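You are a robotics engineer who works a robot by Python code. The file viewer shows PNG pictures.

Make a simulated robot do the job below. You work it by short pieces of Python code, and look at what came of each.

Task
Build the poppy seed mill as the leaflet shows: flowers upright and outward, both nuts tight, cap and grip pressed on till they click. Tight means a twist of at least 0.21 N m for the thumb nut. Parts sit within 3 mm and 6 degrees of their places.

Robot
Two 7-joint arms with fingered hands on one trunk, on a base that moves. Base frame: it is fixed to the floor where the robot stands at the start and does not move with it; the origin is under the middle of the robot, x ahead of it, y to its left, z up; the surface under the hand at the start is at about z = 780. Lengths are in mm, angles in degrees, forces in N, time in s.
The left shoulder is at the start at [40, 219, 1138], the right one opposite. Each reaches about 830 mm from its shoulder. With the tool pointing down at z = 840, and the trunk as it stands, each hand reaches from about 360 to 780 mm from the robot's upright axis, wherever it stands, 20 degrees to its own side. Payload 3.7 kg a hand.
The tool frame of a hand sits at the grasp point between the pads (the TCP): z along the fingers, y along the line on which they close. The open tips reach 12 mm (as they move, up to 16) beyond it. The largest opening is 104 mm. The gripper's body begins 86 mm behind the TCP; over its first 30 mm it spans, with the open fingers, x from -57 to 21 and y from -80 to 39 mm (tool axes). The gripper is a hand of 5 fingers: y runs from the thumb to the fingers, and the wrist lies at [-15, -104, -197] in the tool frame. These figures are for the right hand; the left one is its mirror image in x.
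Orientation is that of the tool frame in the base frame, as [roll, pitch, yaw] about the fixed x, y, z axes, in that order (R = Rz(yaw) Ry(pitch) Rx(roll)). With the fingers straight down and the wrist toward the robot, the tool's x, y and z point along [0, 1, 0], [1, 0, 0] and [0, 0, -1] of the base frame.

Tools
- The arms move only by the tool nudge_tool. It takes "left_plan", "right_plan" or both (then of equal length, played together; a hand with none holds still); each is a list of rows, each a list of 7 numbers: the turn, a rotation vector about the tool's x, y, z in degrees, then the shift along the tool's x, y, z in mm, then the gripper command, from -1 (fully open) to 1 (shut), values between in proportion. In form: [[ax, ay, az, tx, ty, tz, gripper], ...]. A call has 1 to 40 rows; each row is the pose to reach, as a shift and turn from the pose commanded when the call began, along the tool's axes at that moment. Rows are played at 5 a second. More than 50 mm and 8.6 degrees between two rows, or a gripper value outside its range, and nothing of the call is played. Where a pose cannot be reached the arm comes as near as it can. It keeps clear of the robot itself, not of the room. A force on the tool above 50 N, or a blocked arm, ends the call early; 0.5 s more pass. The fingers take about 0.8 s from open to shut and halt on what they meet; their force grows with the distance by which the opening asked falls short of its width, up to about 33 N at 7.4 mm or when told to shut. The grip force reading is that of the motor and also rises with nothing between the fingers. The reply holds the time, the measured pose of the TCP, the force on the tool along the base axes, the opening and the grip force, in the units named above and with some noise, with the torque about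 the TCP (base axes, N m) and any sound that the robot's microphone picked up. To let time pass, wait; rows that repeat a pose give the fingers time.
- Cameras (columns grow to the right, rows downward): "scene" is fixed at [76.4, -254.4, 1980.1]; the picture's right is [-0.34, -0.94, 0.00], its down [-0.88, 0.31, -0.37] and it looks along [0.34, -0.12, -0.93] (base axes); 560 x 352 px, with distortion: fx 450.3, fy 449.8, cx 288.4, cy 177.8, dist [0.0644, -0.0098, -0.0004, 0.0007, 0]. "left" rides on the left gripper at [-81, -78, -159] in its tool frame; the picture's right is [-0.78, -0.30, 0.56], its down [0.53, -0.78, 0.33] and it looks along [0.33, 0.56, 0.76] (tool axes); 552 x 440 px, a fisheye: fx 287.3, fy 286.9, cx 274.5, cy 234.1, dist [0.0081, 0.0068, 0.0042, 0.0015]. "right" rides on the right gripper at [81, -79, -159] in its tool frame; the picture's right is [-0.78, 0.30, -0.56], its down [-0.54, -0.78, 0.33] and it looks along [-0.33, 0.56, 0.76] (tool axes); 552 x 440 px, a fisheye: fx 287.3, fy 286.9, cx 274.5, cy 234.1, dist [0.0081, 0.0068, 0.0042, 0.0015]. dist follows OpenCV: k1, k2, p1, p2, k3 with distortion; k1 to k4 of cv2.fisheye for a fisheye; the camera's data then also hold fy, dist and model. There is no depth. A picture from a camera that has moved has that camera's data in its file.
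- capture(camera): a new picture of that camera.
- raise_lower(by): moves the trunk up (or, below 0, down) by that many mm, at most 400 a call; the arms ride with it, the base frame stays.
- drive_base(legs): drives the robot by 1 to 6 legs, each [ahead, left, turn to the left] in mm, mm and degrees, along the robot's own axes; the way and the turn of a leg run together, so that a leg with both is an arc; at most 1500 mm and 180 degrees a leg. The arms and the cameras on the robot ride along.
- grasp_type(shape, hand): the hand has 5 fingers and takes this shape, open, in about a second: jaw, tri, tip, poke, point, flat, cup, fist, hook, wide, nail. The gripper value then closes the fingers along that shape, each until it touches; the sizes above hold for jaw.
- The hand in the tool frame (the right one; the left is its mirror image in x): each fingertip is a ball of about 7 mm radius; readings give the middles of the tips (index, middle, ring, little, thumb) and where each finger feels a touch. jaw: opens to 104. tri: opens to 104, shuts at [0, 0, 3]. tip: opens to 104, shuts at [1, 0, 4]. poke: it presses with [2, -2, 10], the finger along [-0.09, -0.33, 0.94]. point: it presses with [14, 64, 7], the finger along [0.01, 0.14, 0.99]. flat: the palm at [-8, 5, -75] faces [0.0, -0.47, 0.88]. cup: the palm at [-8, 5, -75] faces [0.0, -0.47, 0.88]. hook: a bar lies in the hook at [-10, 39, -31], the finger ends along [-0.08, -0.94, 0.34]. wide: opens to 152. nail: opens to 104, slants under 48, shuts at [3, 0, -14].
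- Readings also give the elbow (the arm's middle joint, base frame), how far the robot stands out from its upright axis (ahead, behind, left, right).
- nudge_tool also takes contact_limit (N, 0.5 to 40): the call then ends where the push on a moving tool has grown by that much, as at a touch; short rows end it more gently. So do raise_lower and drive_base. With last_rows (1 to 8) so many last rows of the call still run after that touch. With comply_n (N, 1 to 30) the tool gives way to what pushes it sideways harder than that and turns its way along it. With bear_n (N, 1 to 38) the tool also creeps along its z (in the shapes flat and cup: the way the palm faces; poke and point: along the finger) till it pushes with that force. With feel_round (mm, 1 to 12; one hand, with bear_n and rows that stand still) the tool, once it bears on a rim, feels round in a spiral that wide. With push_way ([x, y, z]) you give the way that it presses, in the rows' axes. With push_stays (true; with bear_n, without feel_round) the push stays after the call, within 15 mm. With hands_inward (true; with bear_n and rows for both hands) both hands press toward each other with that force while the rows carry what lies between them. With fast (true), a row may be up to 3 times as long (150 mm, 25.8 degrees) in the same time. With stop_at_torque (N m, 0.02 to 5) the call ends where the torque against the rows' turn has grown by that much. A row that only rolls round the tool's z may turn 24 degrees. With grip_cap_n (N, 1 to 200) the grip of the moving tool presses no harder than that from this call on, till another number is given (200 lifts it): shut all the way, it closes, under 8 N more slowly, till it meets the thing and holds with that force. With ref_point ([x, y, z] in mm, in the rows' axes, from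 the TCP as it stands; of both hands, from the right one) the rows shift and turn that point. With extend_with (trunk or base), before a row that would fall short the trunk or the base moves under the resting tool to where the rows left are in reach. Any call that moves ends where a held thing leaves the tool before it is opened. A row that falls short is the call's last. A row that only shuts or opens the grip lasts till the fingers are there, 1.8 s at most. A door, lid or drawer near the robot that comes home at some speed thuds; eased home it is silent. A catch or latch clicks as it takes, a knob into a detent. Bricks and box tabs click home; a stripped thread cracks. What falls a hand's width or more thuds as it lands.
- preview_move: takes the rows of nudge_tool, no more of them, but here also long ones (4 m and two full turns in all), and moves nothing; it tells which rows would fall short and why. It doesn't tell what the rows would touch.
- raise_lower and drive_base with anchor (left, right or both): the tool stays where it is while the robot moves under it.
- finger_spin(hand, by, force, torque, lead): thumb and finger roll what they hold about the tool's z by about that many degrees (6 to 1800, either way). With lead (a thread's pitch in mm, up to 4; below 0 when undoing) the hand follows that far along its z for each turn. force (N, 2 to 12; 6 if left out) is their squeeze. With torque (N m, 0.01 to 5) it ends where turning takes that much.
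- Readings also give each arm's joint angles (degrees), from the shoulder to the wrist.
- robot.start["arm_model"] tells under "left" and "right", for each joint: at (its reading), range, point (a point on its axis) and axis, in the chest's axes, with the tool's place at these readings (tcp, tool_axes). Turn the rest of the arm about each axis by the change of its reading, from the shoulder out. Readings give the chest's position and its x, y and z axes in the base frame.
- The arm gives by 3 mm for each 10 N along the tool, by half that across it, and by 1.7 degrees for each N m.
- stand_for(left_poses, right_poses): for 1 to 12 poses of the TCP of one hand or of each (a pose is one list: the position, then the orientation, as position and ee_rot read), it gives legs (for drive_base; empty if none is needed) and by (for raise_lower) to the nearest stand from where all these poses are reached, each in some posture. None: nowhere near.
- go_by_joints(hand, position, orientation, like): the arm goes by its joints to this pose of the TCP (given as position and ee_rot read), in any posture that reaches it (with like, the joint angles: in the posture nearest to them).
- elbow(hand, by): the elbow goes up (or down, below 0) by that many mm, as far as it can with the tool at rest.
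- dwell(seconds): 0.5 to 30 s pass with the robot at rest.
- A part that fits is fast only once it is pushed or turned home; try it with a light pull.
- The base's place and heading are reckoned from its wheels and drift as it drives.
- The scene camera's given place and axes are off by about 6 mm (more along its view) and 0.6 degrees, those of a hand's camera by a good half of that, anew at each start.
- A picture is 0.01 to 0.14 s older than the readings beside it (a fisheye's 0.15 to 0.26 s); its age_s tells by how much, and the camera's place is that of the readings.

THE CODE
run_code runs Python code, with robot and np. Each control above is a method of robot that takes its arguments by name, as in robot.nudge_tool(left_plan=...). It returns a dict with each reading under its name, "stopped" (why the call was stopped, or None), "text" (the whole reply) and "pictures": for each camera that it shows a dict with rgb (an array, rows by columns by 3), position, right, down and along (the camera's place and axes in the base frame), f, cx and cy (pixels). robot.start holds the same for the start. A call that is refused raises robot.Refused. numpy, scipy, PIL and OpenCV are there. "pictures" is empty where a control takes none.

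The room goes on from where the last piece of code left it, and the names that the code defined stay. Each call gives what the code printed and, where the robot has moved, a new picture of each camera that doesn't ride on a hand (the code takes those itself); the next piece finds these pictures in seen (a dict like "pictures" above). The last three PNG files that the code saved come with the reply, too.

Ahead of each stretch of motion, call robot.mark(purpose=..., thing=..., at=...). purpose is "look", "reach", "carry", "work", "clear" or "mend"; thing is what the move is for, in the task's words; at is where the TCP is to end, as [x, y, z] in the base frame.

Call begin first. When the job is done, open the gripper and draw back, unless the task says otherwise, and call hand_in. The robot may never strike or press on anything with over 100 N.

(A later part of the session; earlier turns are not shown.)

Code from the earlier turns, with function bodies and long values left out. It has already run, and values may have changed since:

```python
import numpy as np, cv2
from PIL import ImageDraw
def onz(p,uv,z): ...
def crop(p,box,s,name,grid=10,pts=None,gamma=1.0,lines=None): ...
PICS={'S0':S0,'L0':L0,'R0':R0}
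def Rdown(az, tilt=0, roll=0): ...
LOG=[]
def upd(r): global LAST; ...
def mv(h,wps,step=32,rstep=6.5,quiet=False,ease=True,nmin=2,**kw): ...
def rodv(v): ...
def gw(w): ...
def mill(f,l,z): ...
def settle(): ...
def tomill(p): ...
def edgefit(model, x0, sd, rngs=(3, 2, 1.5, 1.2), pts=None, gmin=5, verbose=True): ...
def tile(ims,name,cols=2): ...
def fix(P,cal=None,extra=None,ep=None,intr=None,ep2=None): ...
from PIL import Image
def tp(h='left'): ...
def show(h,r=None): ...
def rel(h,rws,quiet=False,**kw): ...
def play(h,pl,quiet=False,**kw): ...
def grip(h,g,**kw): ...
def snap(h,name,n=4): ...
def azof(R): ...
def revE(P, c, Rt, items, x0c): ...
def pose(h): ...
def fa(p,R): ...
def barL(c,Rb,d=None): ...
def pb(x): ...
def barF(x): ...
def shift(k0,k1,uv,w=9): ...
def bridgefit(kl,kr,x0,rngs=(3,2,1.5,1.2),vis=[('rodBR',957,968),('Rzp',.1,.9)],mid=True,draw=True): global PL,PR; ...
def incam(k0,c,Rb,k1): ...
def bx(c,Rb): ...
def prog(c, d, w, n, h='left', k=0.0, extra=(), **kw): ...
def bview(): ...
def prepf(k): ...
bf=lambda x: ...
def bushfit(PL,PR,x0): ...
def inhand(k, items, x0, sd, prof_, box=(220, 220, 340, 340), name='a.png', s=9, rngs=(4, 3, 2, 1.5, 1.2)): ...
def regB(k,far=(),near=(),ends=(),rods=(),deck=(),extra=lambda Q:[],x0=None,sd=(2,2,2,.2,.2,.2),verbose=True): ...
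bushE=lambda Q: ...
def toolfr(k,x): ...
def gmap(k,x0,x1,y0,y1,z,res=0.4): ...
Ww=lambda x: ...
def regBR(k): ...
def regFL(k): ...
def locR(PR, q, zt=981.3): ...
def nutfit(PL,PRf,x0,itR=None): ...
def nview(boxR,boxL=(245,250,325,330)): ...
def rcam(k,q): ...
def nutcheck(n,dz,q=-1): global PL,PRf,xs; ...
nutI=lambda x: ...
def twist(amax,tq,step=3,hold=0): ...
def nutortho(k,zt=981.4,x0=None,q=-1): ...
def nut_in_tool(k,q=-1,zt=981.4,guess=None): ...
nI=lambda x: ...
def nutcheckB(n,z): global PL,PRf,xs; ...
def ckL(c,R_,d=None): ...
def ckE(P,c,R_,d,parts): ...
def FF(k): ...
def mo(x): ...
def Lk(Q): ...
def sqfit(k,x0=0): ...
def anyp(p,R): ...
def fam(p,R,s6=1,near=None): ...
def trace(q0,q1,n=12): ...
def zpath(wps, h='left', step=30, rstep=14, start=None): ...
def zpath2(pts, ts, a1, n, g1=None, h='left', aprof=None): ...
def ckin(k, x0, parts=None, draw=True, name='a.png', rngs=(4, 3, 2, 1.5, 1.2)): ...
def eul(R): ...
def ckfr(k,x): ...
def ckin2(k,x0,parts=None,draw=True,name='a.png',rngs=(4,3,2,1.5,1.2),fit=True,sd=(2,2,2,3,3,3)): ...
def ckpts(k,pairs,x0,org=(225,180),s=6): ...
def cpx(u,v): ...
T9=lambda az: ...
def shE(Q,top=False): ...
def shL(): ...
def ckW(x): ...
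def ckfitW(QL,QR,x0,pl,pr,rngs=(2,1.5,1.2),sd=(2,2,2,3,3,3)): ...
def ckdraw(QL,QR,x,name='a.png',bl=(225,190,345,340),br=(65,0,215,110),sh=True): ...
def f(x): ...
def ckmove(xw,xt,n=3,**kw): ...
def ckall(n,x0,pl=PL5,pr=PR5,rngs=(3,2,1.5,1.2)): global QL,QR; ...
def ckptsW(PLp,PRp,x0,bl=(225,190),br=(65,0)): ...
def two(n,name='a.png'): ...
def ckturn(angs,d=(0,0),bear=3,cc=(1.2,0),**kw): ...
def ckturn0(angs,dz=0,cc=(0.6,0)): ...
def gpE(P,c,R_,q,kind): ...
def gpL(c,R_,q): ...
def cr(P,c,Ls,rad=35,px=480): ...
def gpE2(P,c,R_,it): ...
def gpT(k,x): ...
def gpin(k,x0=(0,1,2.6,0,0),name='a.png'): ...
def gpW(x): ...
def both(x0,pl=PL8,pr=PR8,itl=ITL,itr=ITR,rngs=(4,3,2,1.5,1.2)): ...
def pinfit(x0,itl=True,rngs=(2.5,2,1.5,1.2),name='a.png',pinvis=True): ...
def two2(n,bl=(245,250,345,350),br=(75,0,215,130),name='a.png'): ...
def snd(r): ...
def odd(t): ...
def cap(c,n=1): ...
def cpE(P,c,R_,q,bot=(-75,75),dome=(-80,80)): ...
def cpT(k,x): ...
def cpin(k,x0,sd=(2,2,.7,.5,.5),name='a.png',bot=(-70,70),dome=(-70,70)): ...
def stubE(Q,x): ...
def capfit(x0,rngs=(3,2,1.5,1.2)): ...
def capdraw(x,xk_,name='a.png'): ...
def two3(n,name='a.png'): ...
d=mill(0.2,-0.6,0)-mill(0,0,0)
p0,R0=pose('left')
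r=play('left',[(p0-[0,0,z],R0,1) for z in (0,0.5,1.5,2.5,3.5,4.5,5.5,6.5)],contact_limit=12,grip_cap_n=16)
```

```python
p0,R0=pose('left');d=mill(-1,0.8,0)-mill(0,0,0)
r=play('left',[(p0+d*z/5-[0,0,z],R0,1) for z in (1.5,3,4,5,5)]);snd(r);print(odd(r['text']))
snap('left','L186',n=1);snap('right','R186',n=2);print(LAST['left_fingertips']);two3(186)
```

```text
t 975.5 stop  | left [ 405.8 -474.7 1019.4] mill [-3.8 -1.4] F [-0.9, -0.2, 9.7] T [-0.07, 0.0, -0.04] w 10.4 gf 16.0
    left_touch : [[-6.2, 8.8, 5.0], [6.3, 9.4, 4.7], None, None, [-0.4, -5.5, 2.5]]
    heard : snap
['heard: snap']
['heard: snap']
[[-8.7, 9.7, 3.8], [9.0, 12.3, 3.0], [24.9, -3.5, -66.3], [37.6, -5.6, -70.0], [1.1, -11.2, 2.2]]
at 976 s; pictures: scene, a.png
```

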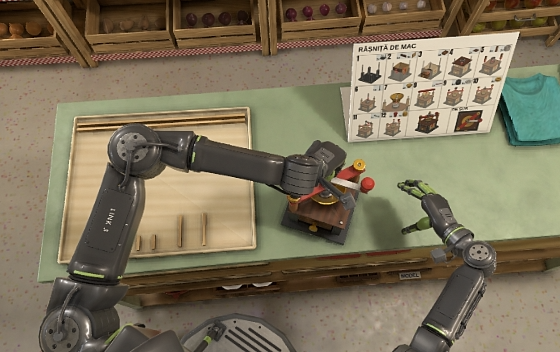

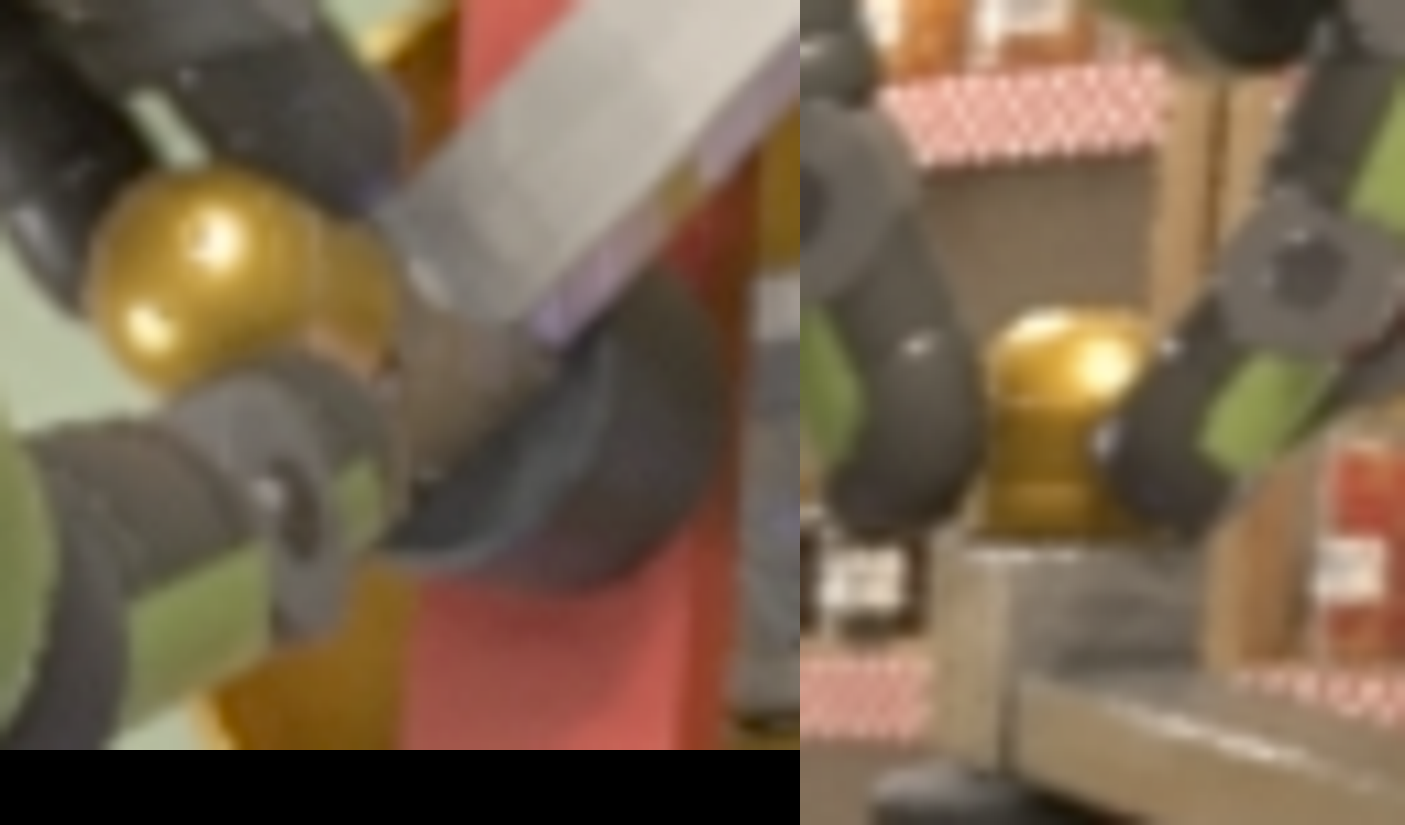

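```python
bx={'R168':(152,96),'R169':(149,102),'R171':(150,96),'R176':(149,64),'R177':(147,90),'R179':(150,93)}
ims=[]
for k,(u,v) in bx.items():
    im=crop(fix(PICS[k]),(u-22,v-36,u+22,v+16),11,None,grid=0,gamma=.6);ImageDraw.Draw(im).text((5,5),k,fill=(0,0,255));ims.append(im)
tile(ims,'a.png',3)
for k,(u,v) in bx.items():
    col=PICS[k]['rgb'][v-34:v+16,u+3:u+7].astype(float).mean(1)
    print(k,' '.join('%d'%c for c in col[:,0]))
    print('    ',' '.join('%d'%c for c in col[:,1]))
```

```text
R168 64 70 69 55 46 64 73 75 76 78 79 82 83 85 87 89 91 92 95 97 98 98 99 99 99 100 99 100 102 103 104 104 101 86 66 87 121 128 127 125 126 125 124 123 124 123 117 112 119 139
     20 24 24 13 6 21 28 27 27 28 29 30 31 33 34 34 36 36 37 37 38 37 37 37 36 36 35 36 36 37 36 37 39 36 33 70 111 121 120 119 121 120 119 119 119 116 104 93 87 88
R169 57 58 60 50 42 64 75 80 82 82 83 85 88 89 90 91 91 92 93 95 97 100 100 101 101 102 102 104 103 103 103 102 99 87 79 96 116 119 116 117 116 116 115 116 123 151 201 223 230 233
     18 19 22 14 5 22 28 29 29 29 29 30 32 32 33 33 33 34 34 35 35 37 36 37 36 36 37 37 37 37 36 36 37 36 46 80 110 116 115 116 116 117 116 115 110 110 125 122 118 120
R171 109 106 99 85 94 133 151 157 160 161 162 164 165 166 167 168 169 169 170 171 171 172 172 172 173 173 173 174 174 175 174 175 170 146 106 124 151 140 133 132 132 132 131 130 130 131 126 113 115 133
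     34 34 32 20 21 42 46 45 45 45 46 46 47 47 48 49 48 48 48 49 49 50 49 49 49 49 49 50 50 50 50 51 54 51 44 93 137 131 126 125 126 127 125 125 124 124 115 94 84 83
R176 83 83 82 81 80 76 53 55 60 59 59 57 57 57 57 55 48 46 53 59 66 72 75 78 80 84 86 89 92 94 97 98 95 82 87 114 132 136 138 139 141 141 140 139 138 143 139 132 129 133
     93 93 92 90 89 81 54 53 57 56 55 54 53 52 50 43 28 19 20 23 26 29 30 31 32 33 34 36 36 37 39 40 39 34 53 93 119 125 127 129 130 130 130 127 126 124 106 84 71 73
R177 83 84 84 85 85 85 82 79 78 79 73 52 53 60 59 59 59 60 59 53 48 51 55 58 62 66 69 72 75 77 79 80 75 58 68 102 119 124 123 125 127 126 127 127 128 123 106 93 93 95
     92 93 94 94 95 94 92 88 87 87 78 54 52 57 56 55 55 55 50 37 25 21 21 23 25 26 27 29 30 31 31 33 33 28 51 91 111 116 115 117 118 118 119 119 120 114 93 77 74 76
R179 96 80 73 110 140 149 152 153 155 156 157 158 159 159 160 160 160 161 162 162 163 163 163 164 164 164 165 165 165 166 165 159 133 103 129 150 130 125 126 126 126 125 123 124 125 116 98 96 98 98
     31 21 10 32 45 44 44 43 44 45 45 45 46 46 45 45 45 45 46 47 46 47 47 47 47 47 48 47 47 48 49 51 45 46 99 133 119 115 116 117 118 117 116 117 117 105 84 78 79 79
at 976 s; pictures: a.png
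```

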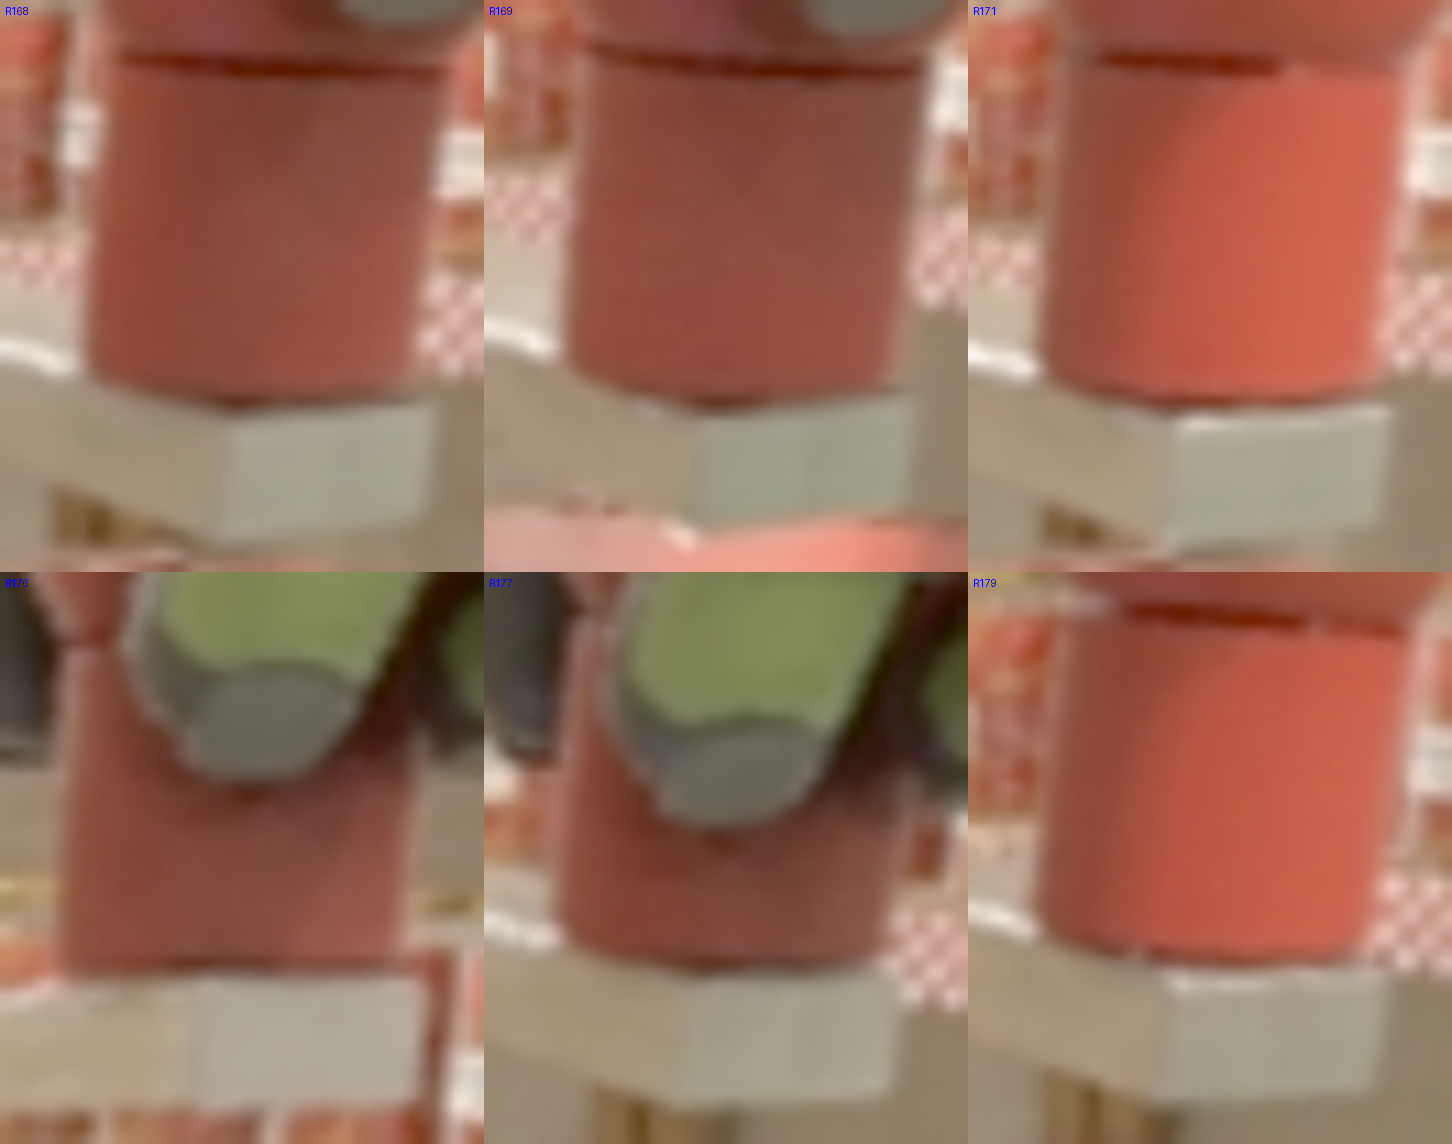

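```python
p0,R0=pose('left');pm=tp('left')[0];print(p0-pm)
robot.mark(purpose='clear',thing='cap',at=[float(v) for v in pm+[0,0,40]])
r=play('left',[(p0+[0,0,z],R0,1) for z in (2.5,5,6.5)]);snd(r)
p0,R0=pose('left')
r=play('left',[(p0+[0,0,1],R0,gw(18)),(p0+[0,0,4],R0,gw(28)),(p0+[0,0,16],R0,gw(38)),(p0+[0,0,36],R0,gw(50))]);snd(r)
settle();snap('left','L187');snap('right','R187');two2(187,bl=(270,150,410,330),br=(60,0,215,140))
for az in (-55,-70,-90): print(az,fa(mill(0,-91,1010),Rdown(az)),fa(mill(0,-91,1060),Rdown(az)))
```

```text
[ 0.05  1.59 -2.17]
t 976.4 stop  | left [ 406.  -472.7 1019.9] mill [-4.9  0.3] F [0.1, -1.0, 2.2] T [-0.08, -0.04, -0.01] w 10.4 gf 16.1
    left_touch : [[-6.1, 8.9, 5.3], [6.6, 8.5, 5.3], None, None, [0.2, -5.9, 1.2]]
[]
t 978.3 stop  | left [ 405.5 -472.9 1056.2] mill [-5.1 -0.1] F [0.1, 0.0, 0.0] T [-0.01, 0.01, -0.01] w 49.7 gf 0.2
[]
-55 (27, [95, 4, -91, 70, -119, 75, -112]) (27, [100, 4, -89, 68, -114, 78, -115])
-70 (31, [95, 8, -91, 72, -114, 66, -128]) (30, [100, 7, -89, 70, -109, 70, -131])
-90 (18, [103, 10, -106, 69, -88, 48, -154]) (15, [104, 10, -97, 67, -90, 57, -157])
at 979 s; pictures: scene, a.png
```

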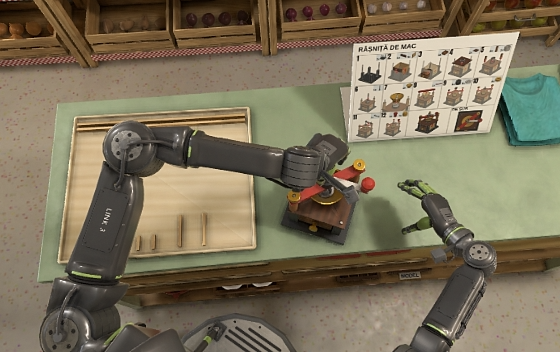

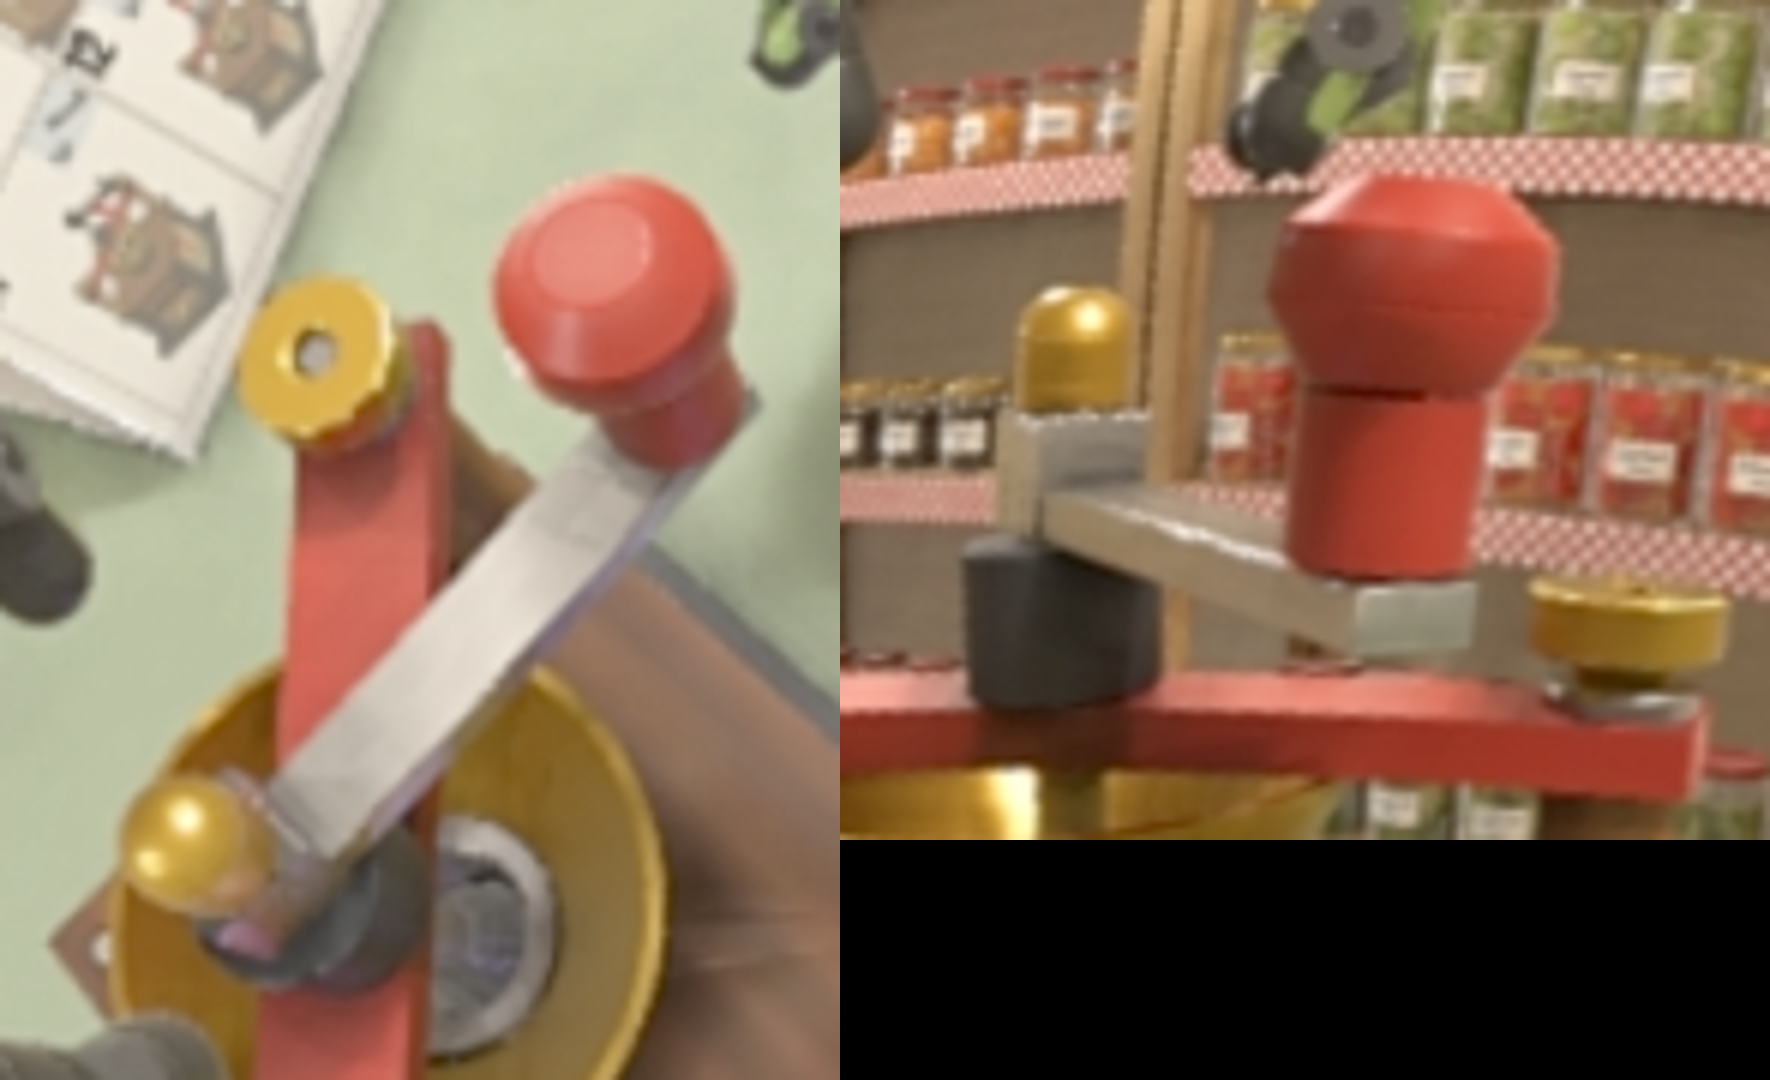

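```python
A=fix(prepf('L187'));pt,Rt=PICS['L187']['tool'];zt=1038.5
y=edgefit(lambda y:revE(A,np.r_[y,zt],np.eye(3),[('c',7.5,0,0,340,14),('c',15,-7.2,60,300,14)],0),onz(A,(270+595/6-.5,150+247/6-.5),zt)[:2],[3,3]);print(tomill(np.r_[y,zt]))
p0,R0=pose('left');pm=tp('left')[0]
tg=np.r_[y,1013.]+(mill(0,1.2,0)-mill(0,0,0))-R0@np.array([.3,3.0,0]);d=tg-pm;print(tomill(tg))
robot.mark(purpose='work',thing='grip',at=[float(v) for v in tg])
mv('left',[(p0+d*[.55,.55,0]+[0,0,8],R0,gw(56)),(p0+d*[1,1,0]+[0,0,-1],R0,gw(54))],step=22)
p1,R1=pose('left')
r=play('left',[(p1+[0,0,(tg[2]-tp('left')[0][2])*t],R1,gw(w_)) for t,w_ in ((.15,52),(.35,50),(.55,48),(.75,44),(.9,38),(1,34))],contact_limit=3)
settle();snap('left','L188');snap('right','R188');two2(188,bl=(235,235,345,345));print(LAST['left_fingertips'])
```

```text
x [ 353.65 -550.  ] sd [0.15 0.17]
  edge res ['0.2/0.5/14', '-0.3/0.6/14']
[   1.    -92.87 1038.5 ]
[  -1.95  -91.07 1013.  ]
t 980.4 stop  | left [ 352.8 -547.2 1054.5] mill [ -1.4 -91.2] F [0.5, 0.4, -0.5] T [0.03, -0.02, -0.02] w 53.6 gf 0.1
t 982.5 stop  | left [ 352.4 -546.2 1012.7] mill [ -2.3 -90.6] F [0.6, -0.3, -0.5] T [-0.01, 0.0, 0.0] w 30.7 gf 0.2
[[-9.1, 22.8, 4.7], [9.1, 24.0, 4.5], [24.5, -6.6, -55.3], [35.4, -8.2, -61.8], [0.3, -25.6, 3.0]]
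at 983 s; pictures: scene, a.png
```

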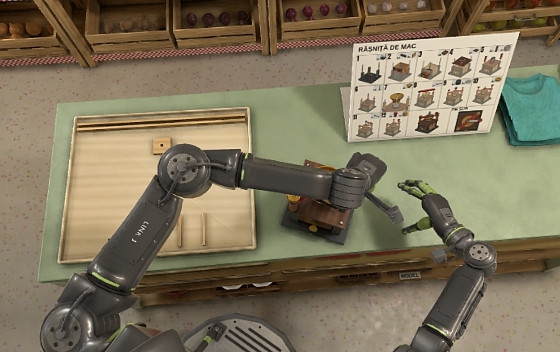

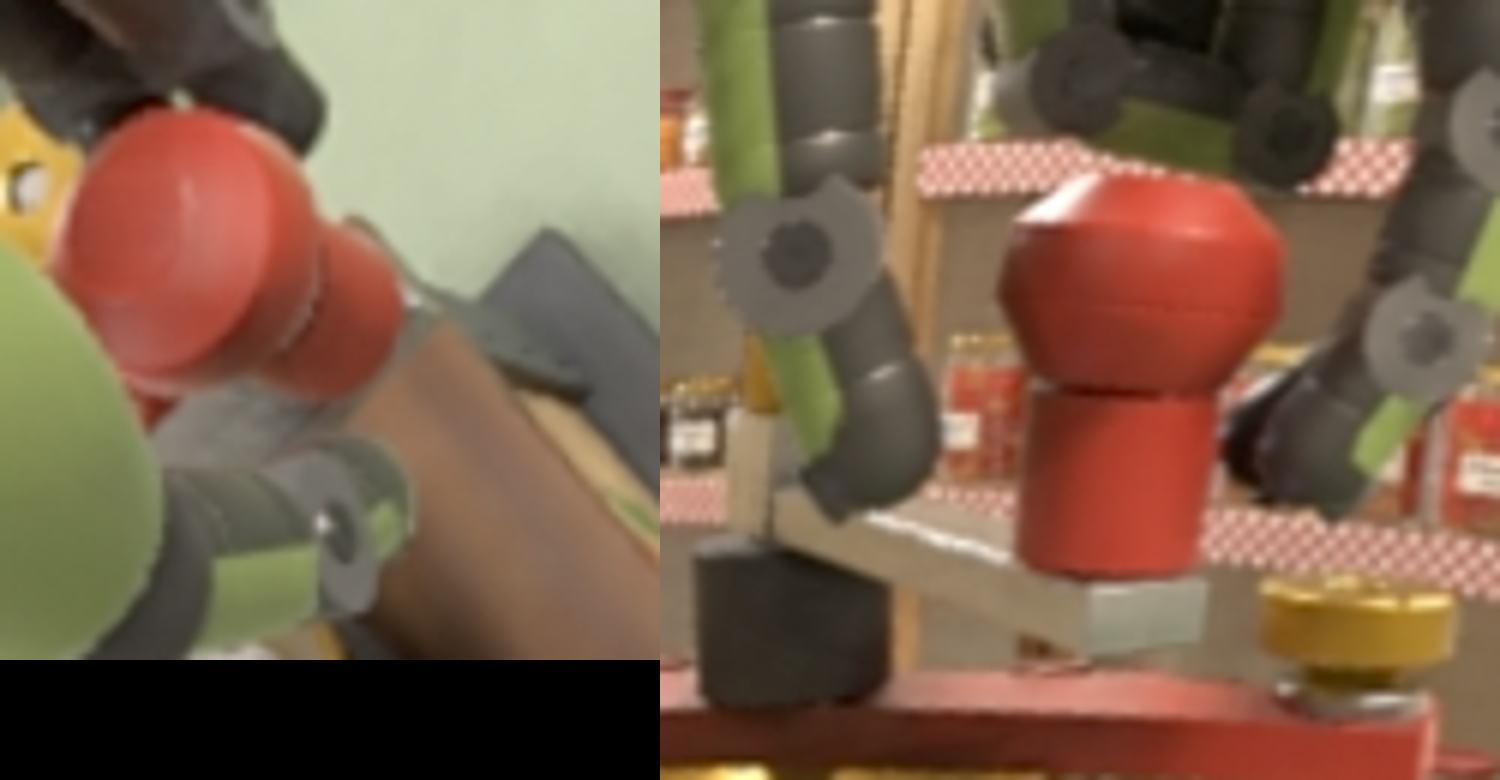

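```python
p0,R0=pose('left');d=R0@np.array([0,0.5,1.5])
play('left',[(p0+d,R0,gw(30)),(p0+d,R0,1)],grip_cap_n=15,quiet=True);r=grip('left',1);snd(r)
snap('right','R189',n=2)
c=np.array([0,1.8,0]);rws=[[0,0,a_,*(c-rodv([0,0,a_])@c),1] for a_ in (2,4,6,8,10,12,14)]
r=rel('left',rws,stop_at_torque=0.09);snd(r);print(r['stopped'])
settle();show('left');snap('left','L190');snap('right','R190');two2(190,bl=(235,235,345,345));print(LAST['left_fingertips'],azof(tp('left')[1]))
```

```text
t 985.2 stop  | left [ 353.5 -546.3 1009.7] mill [ -1.3 -90. ] F [0.35, 0.87, -0.15] T [0.02, 0.0, 0.0] w 15.0 gf 10.5
    left_touch : [[-7.9, 10.0, 4.2], [6.2, 7.9, 2.4], None, None, [-1.4, -9.8, 1.4]]
[]
t 987.1 stop  | left [ 354.3 -548.2 1010.1] mill [  0.4 -91. ] F [0.5, 2.1, -0.3] T [0.04, -0.04, 0.05] w 14.0 gf 14.8
    left_touch : [[-7.4, 9.9, 4.2], [5.2, 6.9, 5.1], None, None, [-1.9, -10.1, 2.9]]
[]
None
t 987.6 stop  | left [ 354.4 -546.7 1010.7] mill [ -0.4 -89.8] F [0.93, 1.92, 0.06] T [-0.01, -0.03, 0.06] w 14.0 gf 14.8
    left_touch : [[-7.1, 10.3, 4.2], [4.7, 7.1, 5.3], None, None, [-1.6, -9.5, 1.4]]
[[-9.3, 13.8, 4.7], [8.9, 11.7, 3.3], [25.0, -5.2, -65.4], [37.0, -5.5, -69.8], [-0.3, -15.2, 2.9]] -68.47328536396724
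at 988 s; pictures: scene, a.png
```

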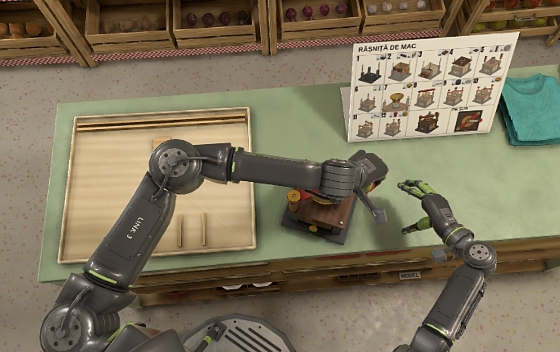

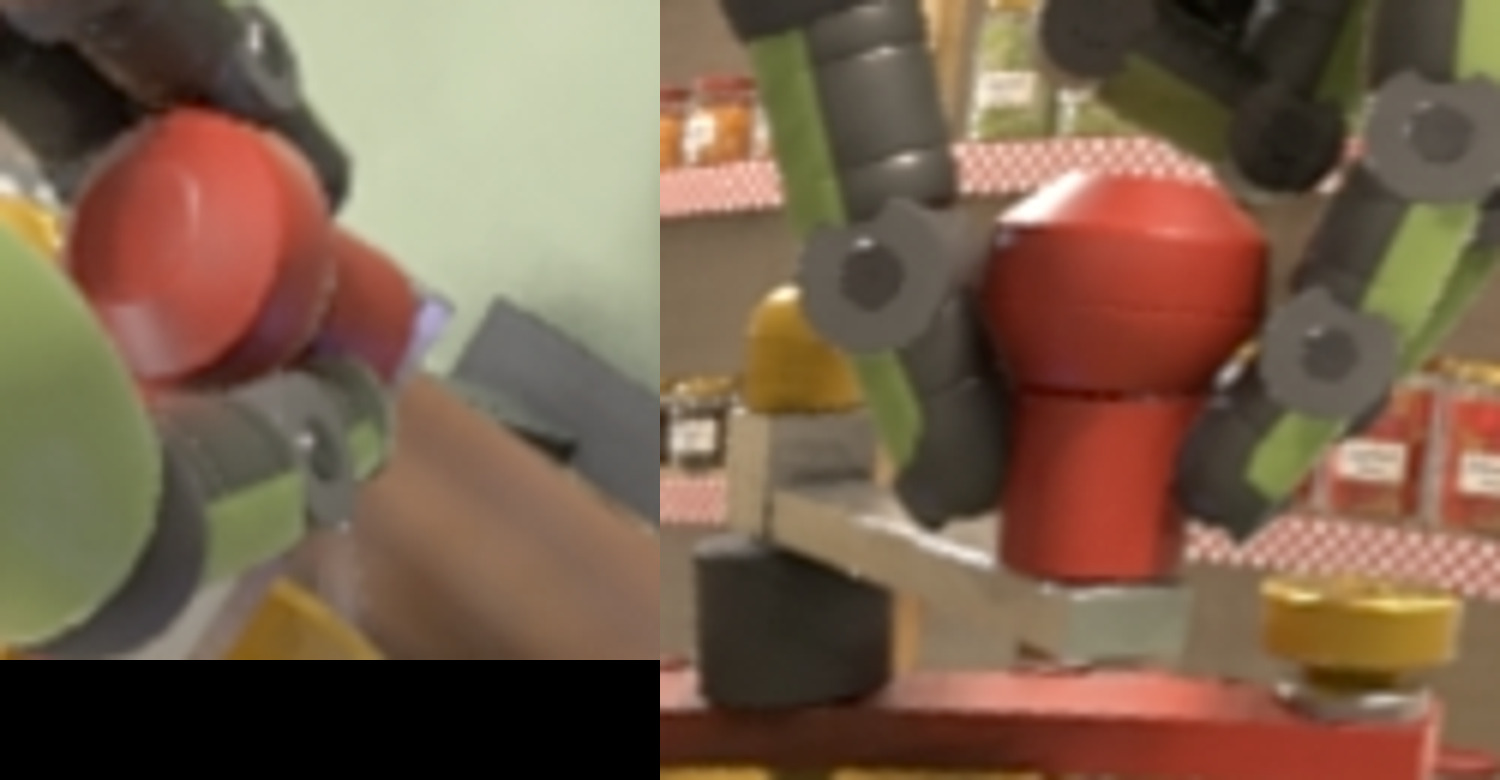

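```python
def tq(n=4):
    T=[];Fm=[]
    for i in range(n):
        r=settle();T.append(r['left_wrist_torque']);Fm.append(r['left_mean force'])
        if 'heard' in r: print('HEARD',r['heard'])
    print('T',np.mean(T,0).round(3),np.array(T)[:,2],'F',np.mean(Fm,0),r['left_fingertips'][0],r['left_fingertips'][1],r['left_fingertips'][4])
tq(3)
p0,R0=pose('left');e=R0.T@np.array([0.4,0.9,0])
rws=[[0,0,a_,*(c-rodv([0,0,a_])@c+e*a_/10),1] for a_ in (2.5,5,7.5,10)]
r=rel('left',rws,stop_at_torque=0.09);snd(r);print(r['stopped']);tq(3)
snap('right','R191')
tile([crop(fix(PICS[k]),(120,20,200,120),6,None,grid=10,gamma=.8) for k in('R188','R189','R190','R191')],'a.png',4)
```

```text
T [ 0.01 -0.01  0.03] [0.02 0.04 0.04] F [0.54 1.34 0.01] [-9.3, 13.8, 4.7] [8.9, 11.7, 3.3] [0.3, -15.0, 2.8]
t 990.6 stop  | left [ 354.5 -545.8 1011.8] mill [ -0.9 -89. ] F [0.1, 0.4, -0.7] T [-0.04, -0.03, 0.04] w 14.1 gf 15.1
    left_touch : [[-6.2, 11.5, 3.4], [5.9, 8.8, 3.6], None, None, [-0.3, -9.4, 2.3]]
[]
None
T [-0.02  0.01  0.05] [0.06 0.03 0.05] F [-0.65 -0.   -0.18] [-9.3, 15.3, 4.7] [9.7, 11.5, 3.2] [0.3, -14.2, 1.9]
at 992 s; pictures: scene, a.png
```

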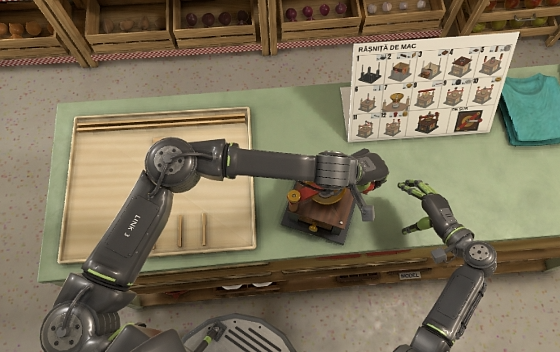

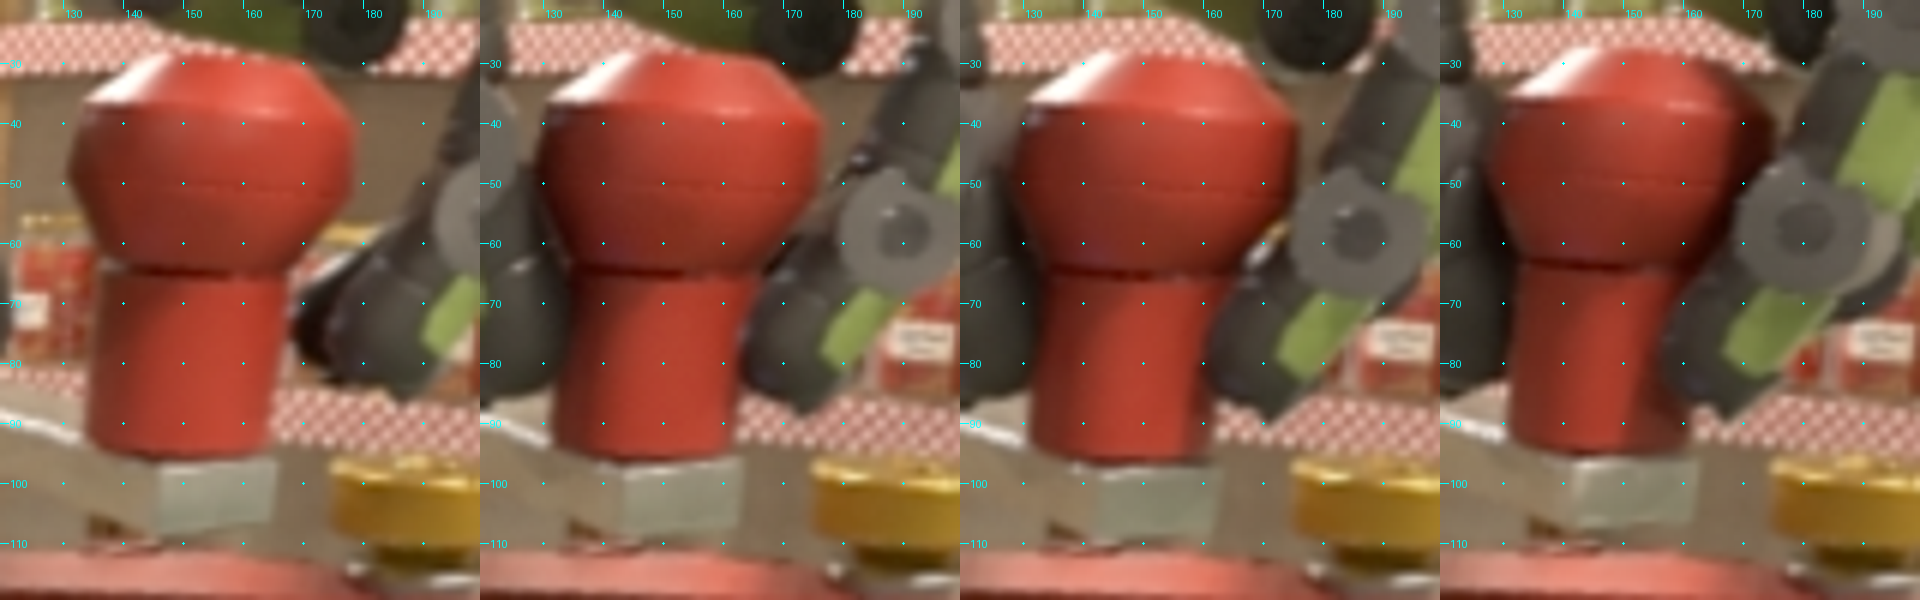

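```python
p0,R0=pose('left');d=mill(1,-1,0)-mill(0,0,0)
r=play('left',[(p0+d*min(1,z/8)-[0,0,z],R0,1) for z in (2,4,6,8,10,12,14,16)],contact_limit=14,grip_cap_n=17);snd(r)
r=settle();show('left');snd(r)
snap('right','R192',n=1);snap('left','L192',n=1);two2(192,bl=(235,235,345,345))
```

```text
t 994.2 stop  | left [ 354.8 -548.2 1002.4] mill [  0.8 -90.8] F [0.5, 1.8, 13.3] T [0.02, -0.01, 0.01] w 15.4 gf 17.1
    left_touch : [[-6.5, 11.0, 3.5], [4.8, 8.0, 5.1], None, None, [1.4, -9.5, 2.4]]
    heard : pop
['heard: pop']
t 994.7 stop  | left [ 355.  -548.3 1002.4] mill [  1.1 -90.7] F [0.1, 1.29, 13.05] T [0.02, -0.01, 0.02] w 15.3 gf 16.8
    left_touch : [[-7.5, 10.5, 3.1], [4.9, 7.7, 4.5], None, None, [1.1, -9.4, 3.0]]
[]
at 995 s; pictures: scene, a.png
```

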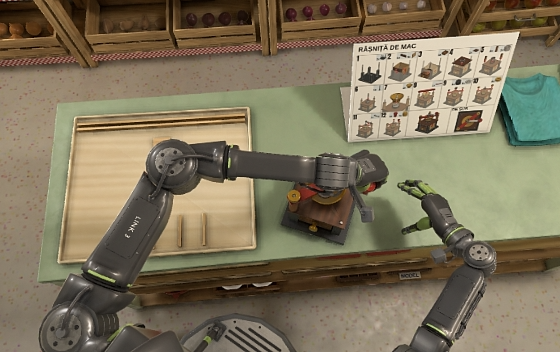

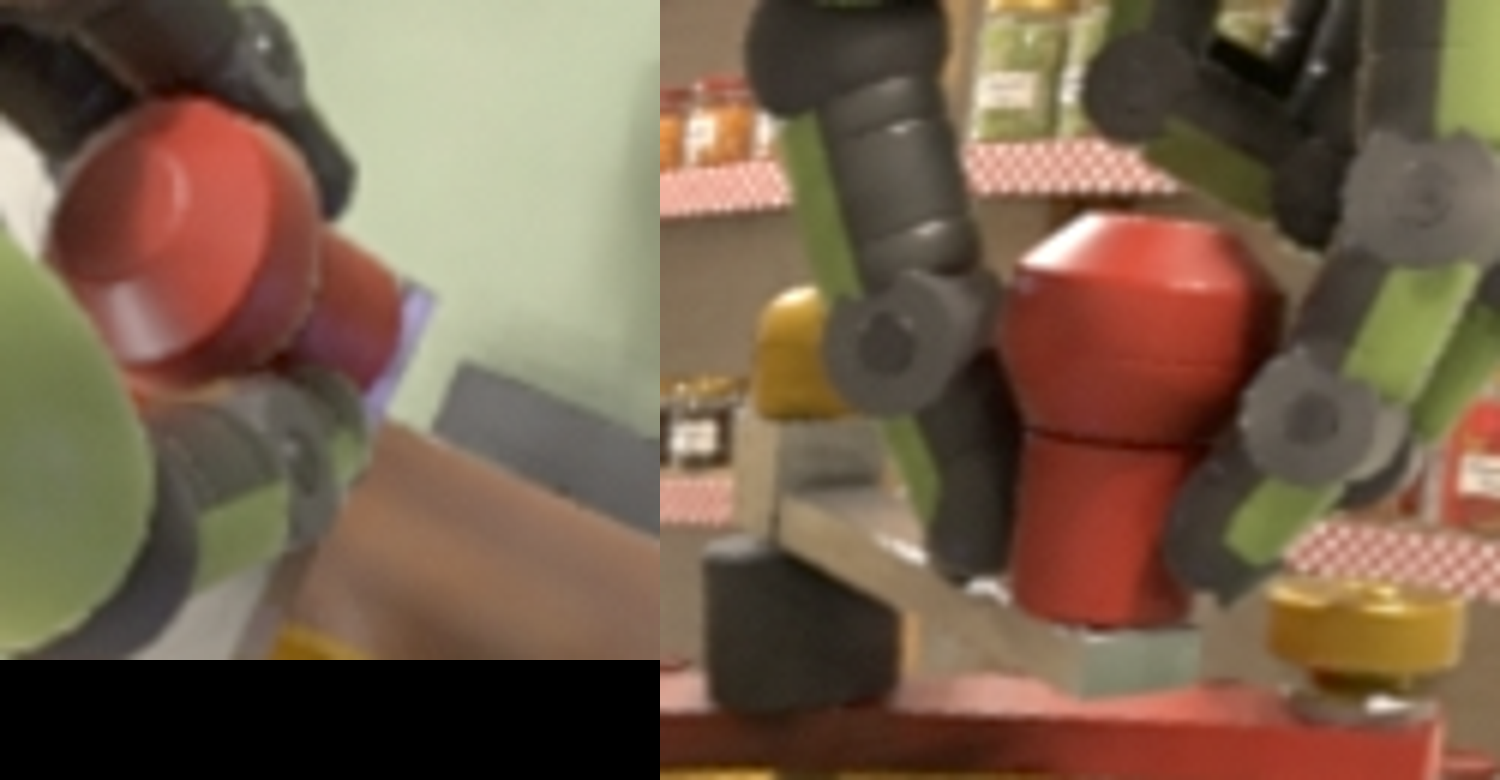

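```python
p0,R0=pose('left');d=mill(0,1.3,0)-mill(0,0,0)
r=play('left',[(p0+d*z/13+[0,0,z],R0,1) for z in (3,6,9,11,12.5)]);snd(r)
tq(3);show('left')
snap('right','R193');snap('left','L193')
tile([crop(fix(PICS[k]),(80,40,125,100),10,None,grid=10,gamma=.8) for k in('R187','R191','R192','R193')],'a.png',4)
```

```text
t 995.9 stop  | left [ 355.6 -547.8 1007.9] mill [  1.2 -89.9] F [0.3, -0.5, 1.5] T [-0.04, -0.02, -0.02] w 14.3 gf 17.2
    left_touch : [[-7.7, 9.8, 4.5], [4.5, 6.8, 3.9], None, None, [-0.8, -10.0, 2.9]]
[]
T [-0.04  0.01 -0.01] [-0.02  0.03 -0.03] F [-0.82 -1.06  1.59] [-8.2, 14.2, 4.3] [8.0, 10.3, 3.2] [-0.3, -14.4, 2.3]
t 997.4 stop  | left [ 356.  -547.6 1008.2] mill [  1.4 -89.6] F [-0.55, -1.02, 1.46] T [-0.02, 0.01, -0.03] w 14.2 gf 16.5
    left_touch : [[-6.9, 10.2, 3.6], [5.7, 7.3, 3.7], None, None, [-1.6, -9.1, 2.6]]
at 997 s; pictures: scene, a.png
```

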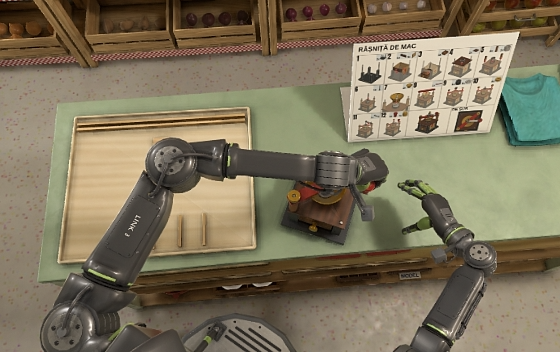

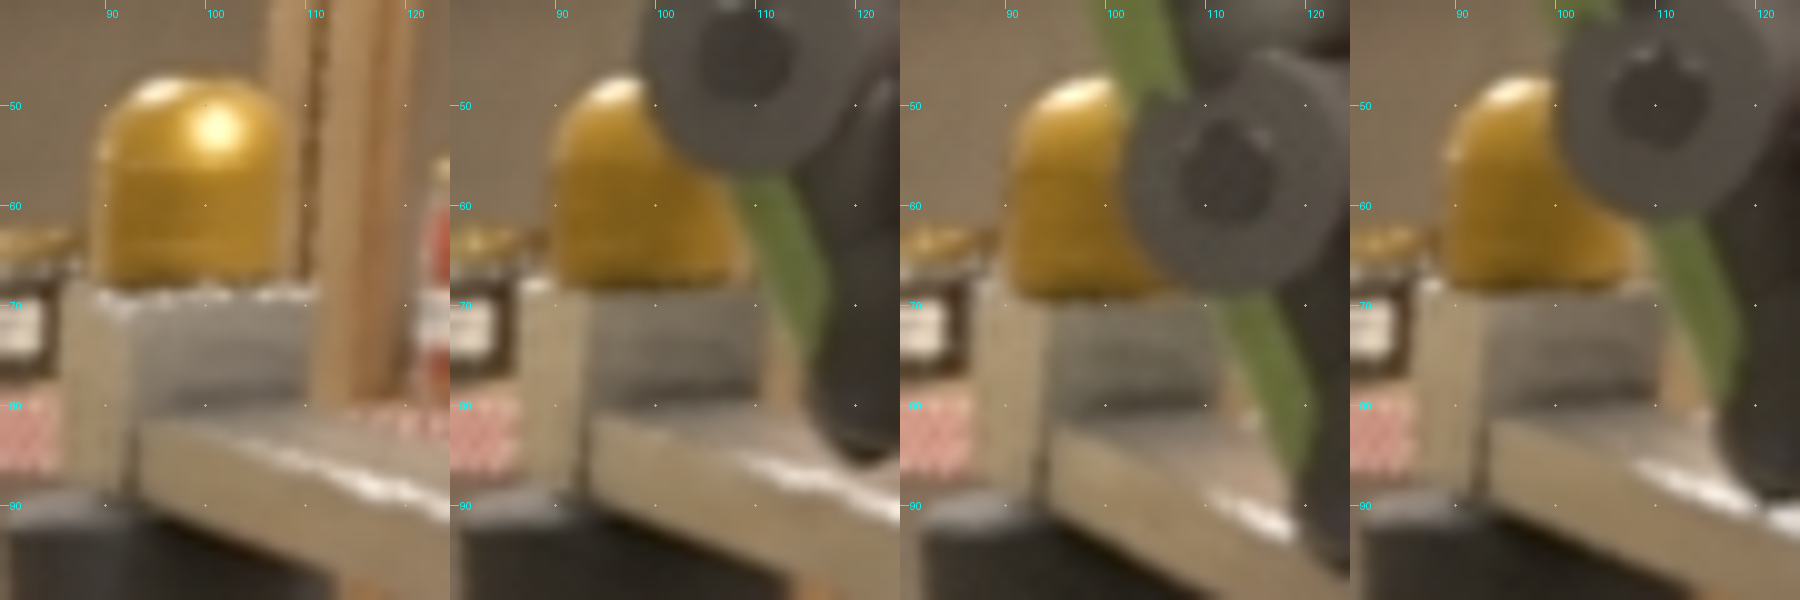

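```python
p0,R0=pose('left');e=R0.T@(np.array([-.3,-.5,1.2]))
c=np.array([0,0.3,0])
rws=[[0,0,-a_,*(c-rodv([0,0,-a_])@c+e*min(1,a_/8)),1] for a_ in (3,6,9,12,15,18,21,24)]
r=rel('left',rws,stop_at_torque=0.1);snd(r);print(r['stopped']);tq(5)
snap('right','R194');snap('left','L194');two2(194,bl=(235,235,345,345))
print([(L_['t'],L_['left_wrist_torque'][2]) for L_ in LOG if 'left_wrist_torque' in L_ and 977<L_['t']<986])
```

```text
t 1000.2 stop  | left [ 355.3 -547.7 1008.6] mill [  0.9 -90. ] F [2.0, 1.7, 0.1] T [-0.02, -0.01, -0.11] w 13.1 gf 16.6
    left_touch : [[-6.6, 9.5, 4.3], [5.4, 6.9, 2.7], None, None, [-1.6, -9.8, 3.2]]
    heard : snap
['heard: snap']
None
T [ 0.01 -0.01 -0.03] [-0.02 -0.05 -0.07  0.   -0.01] F [2.33 2.01 0.08] [-8.2, 14.2, 4.3] [9.3, 10.0, 2.7] [-0.8, -15.5, 2.5]
[(978.3, -0.01), (978.8, 0.01), (980.4, -0.02), (982.5, 0.0), (983.1, 0.0), (984.5, -0.02), (985.2, 0.0)]
at 1003 s; pictures: scene, a.png
```

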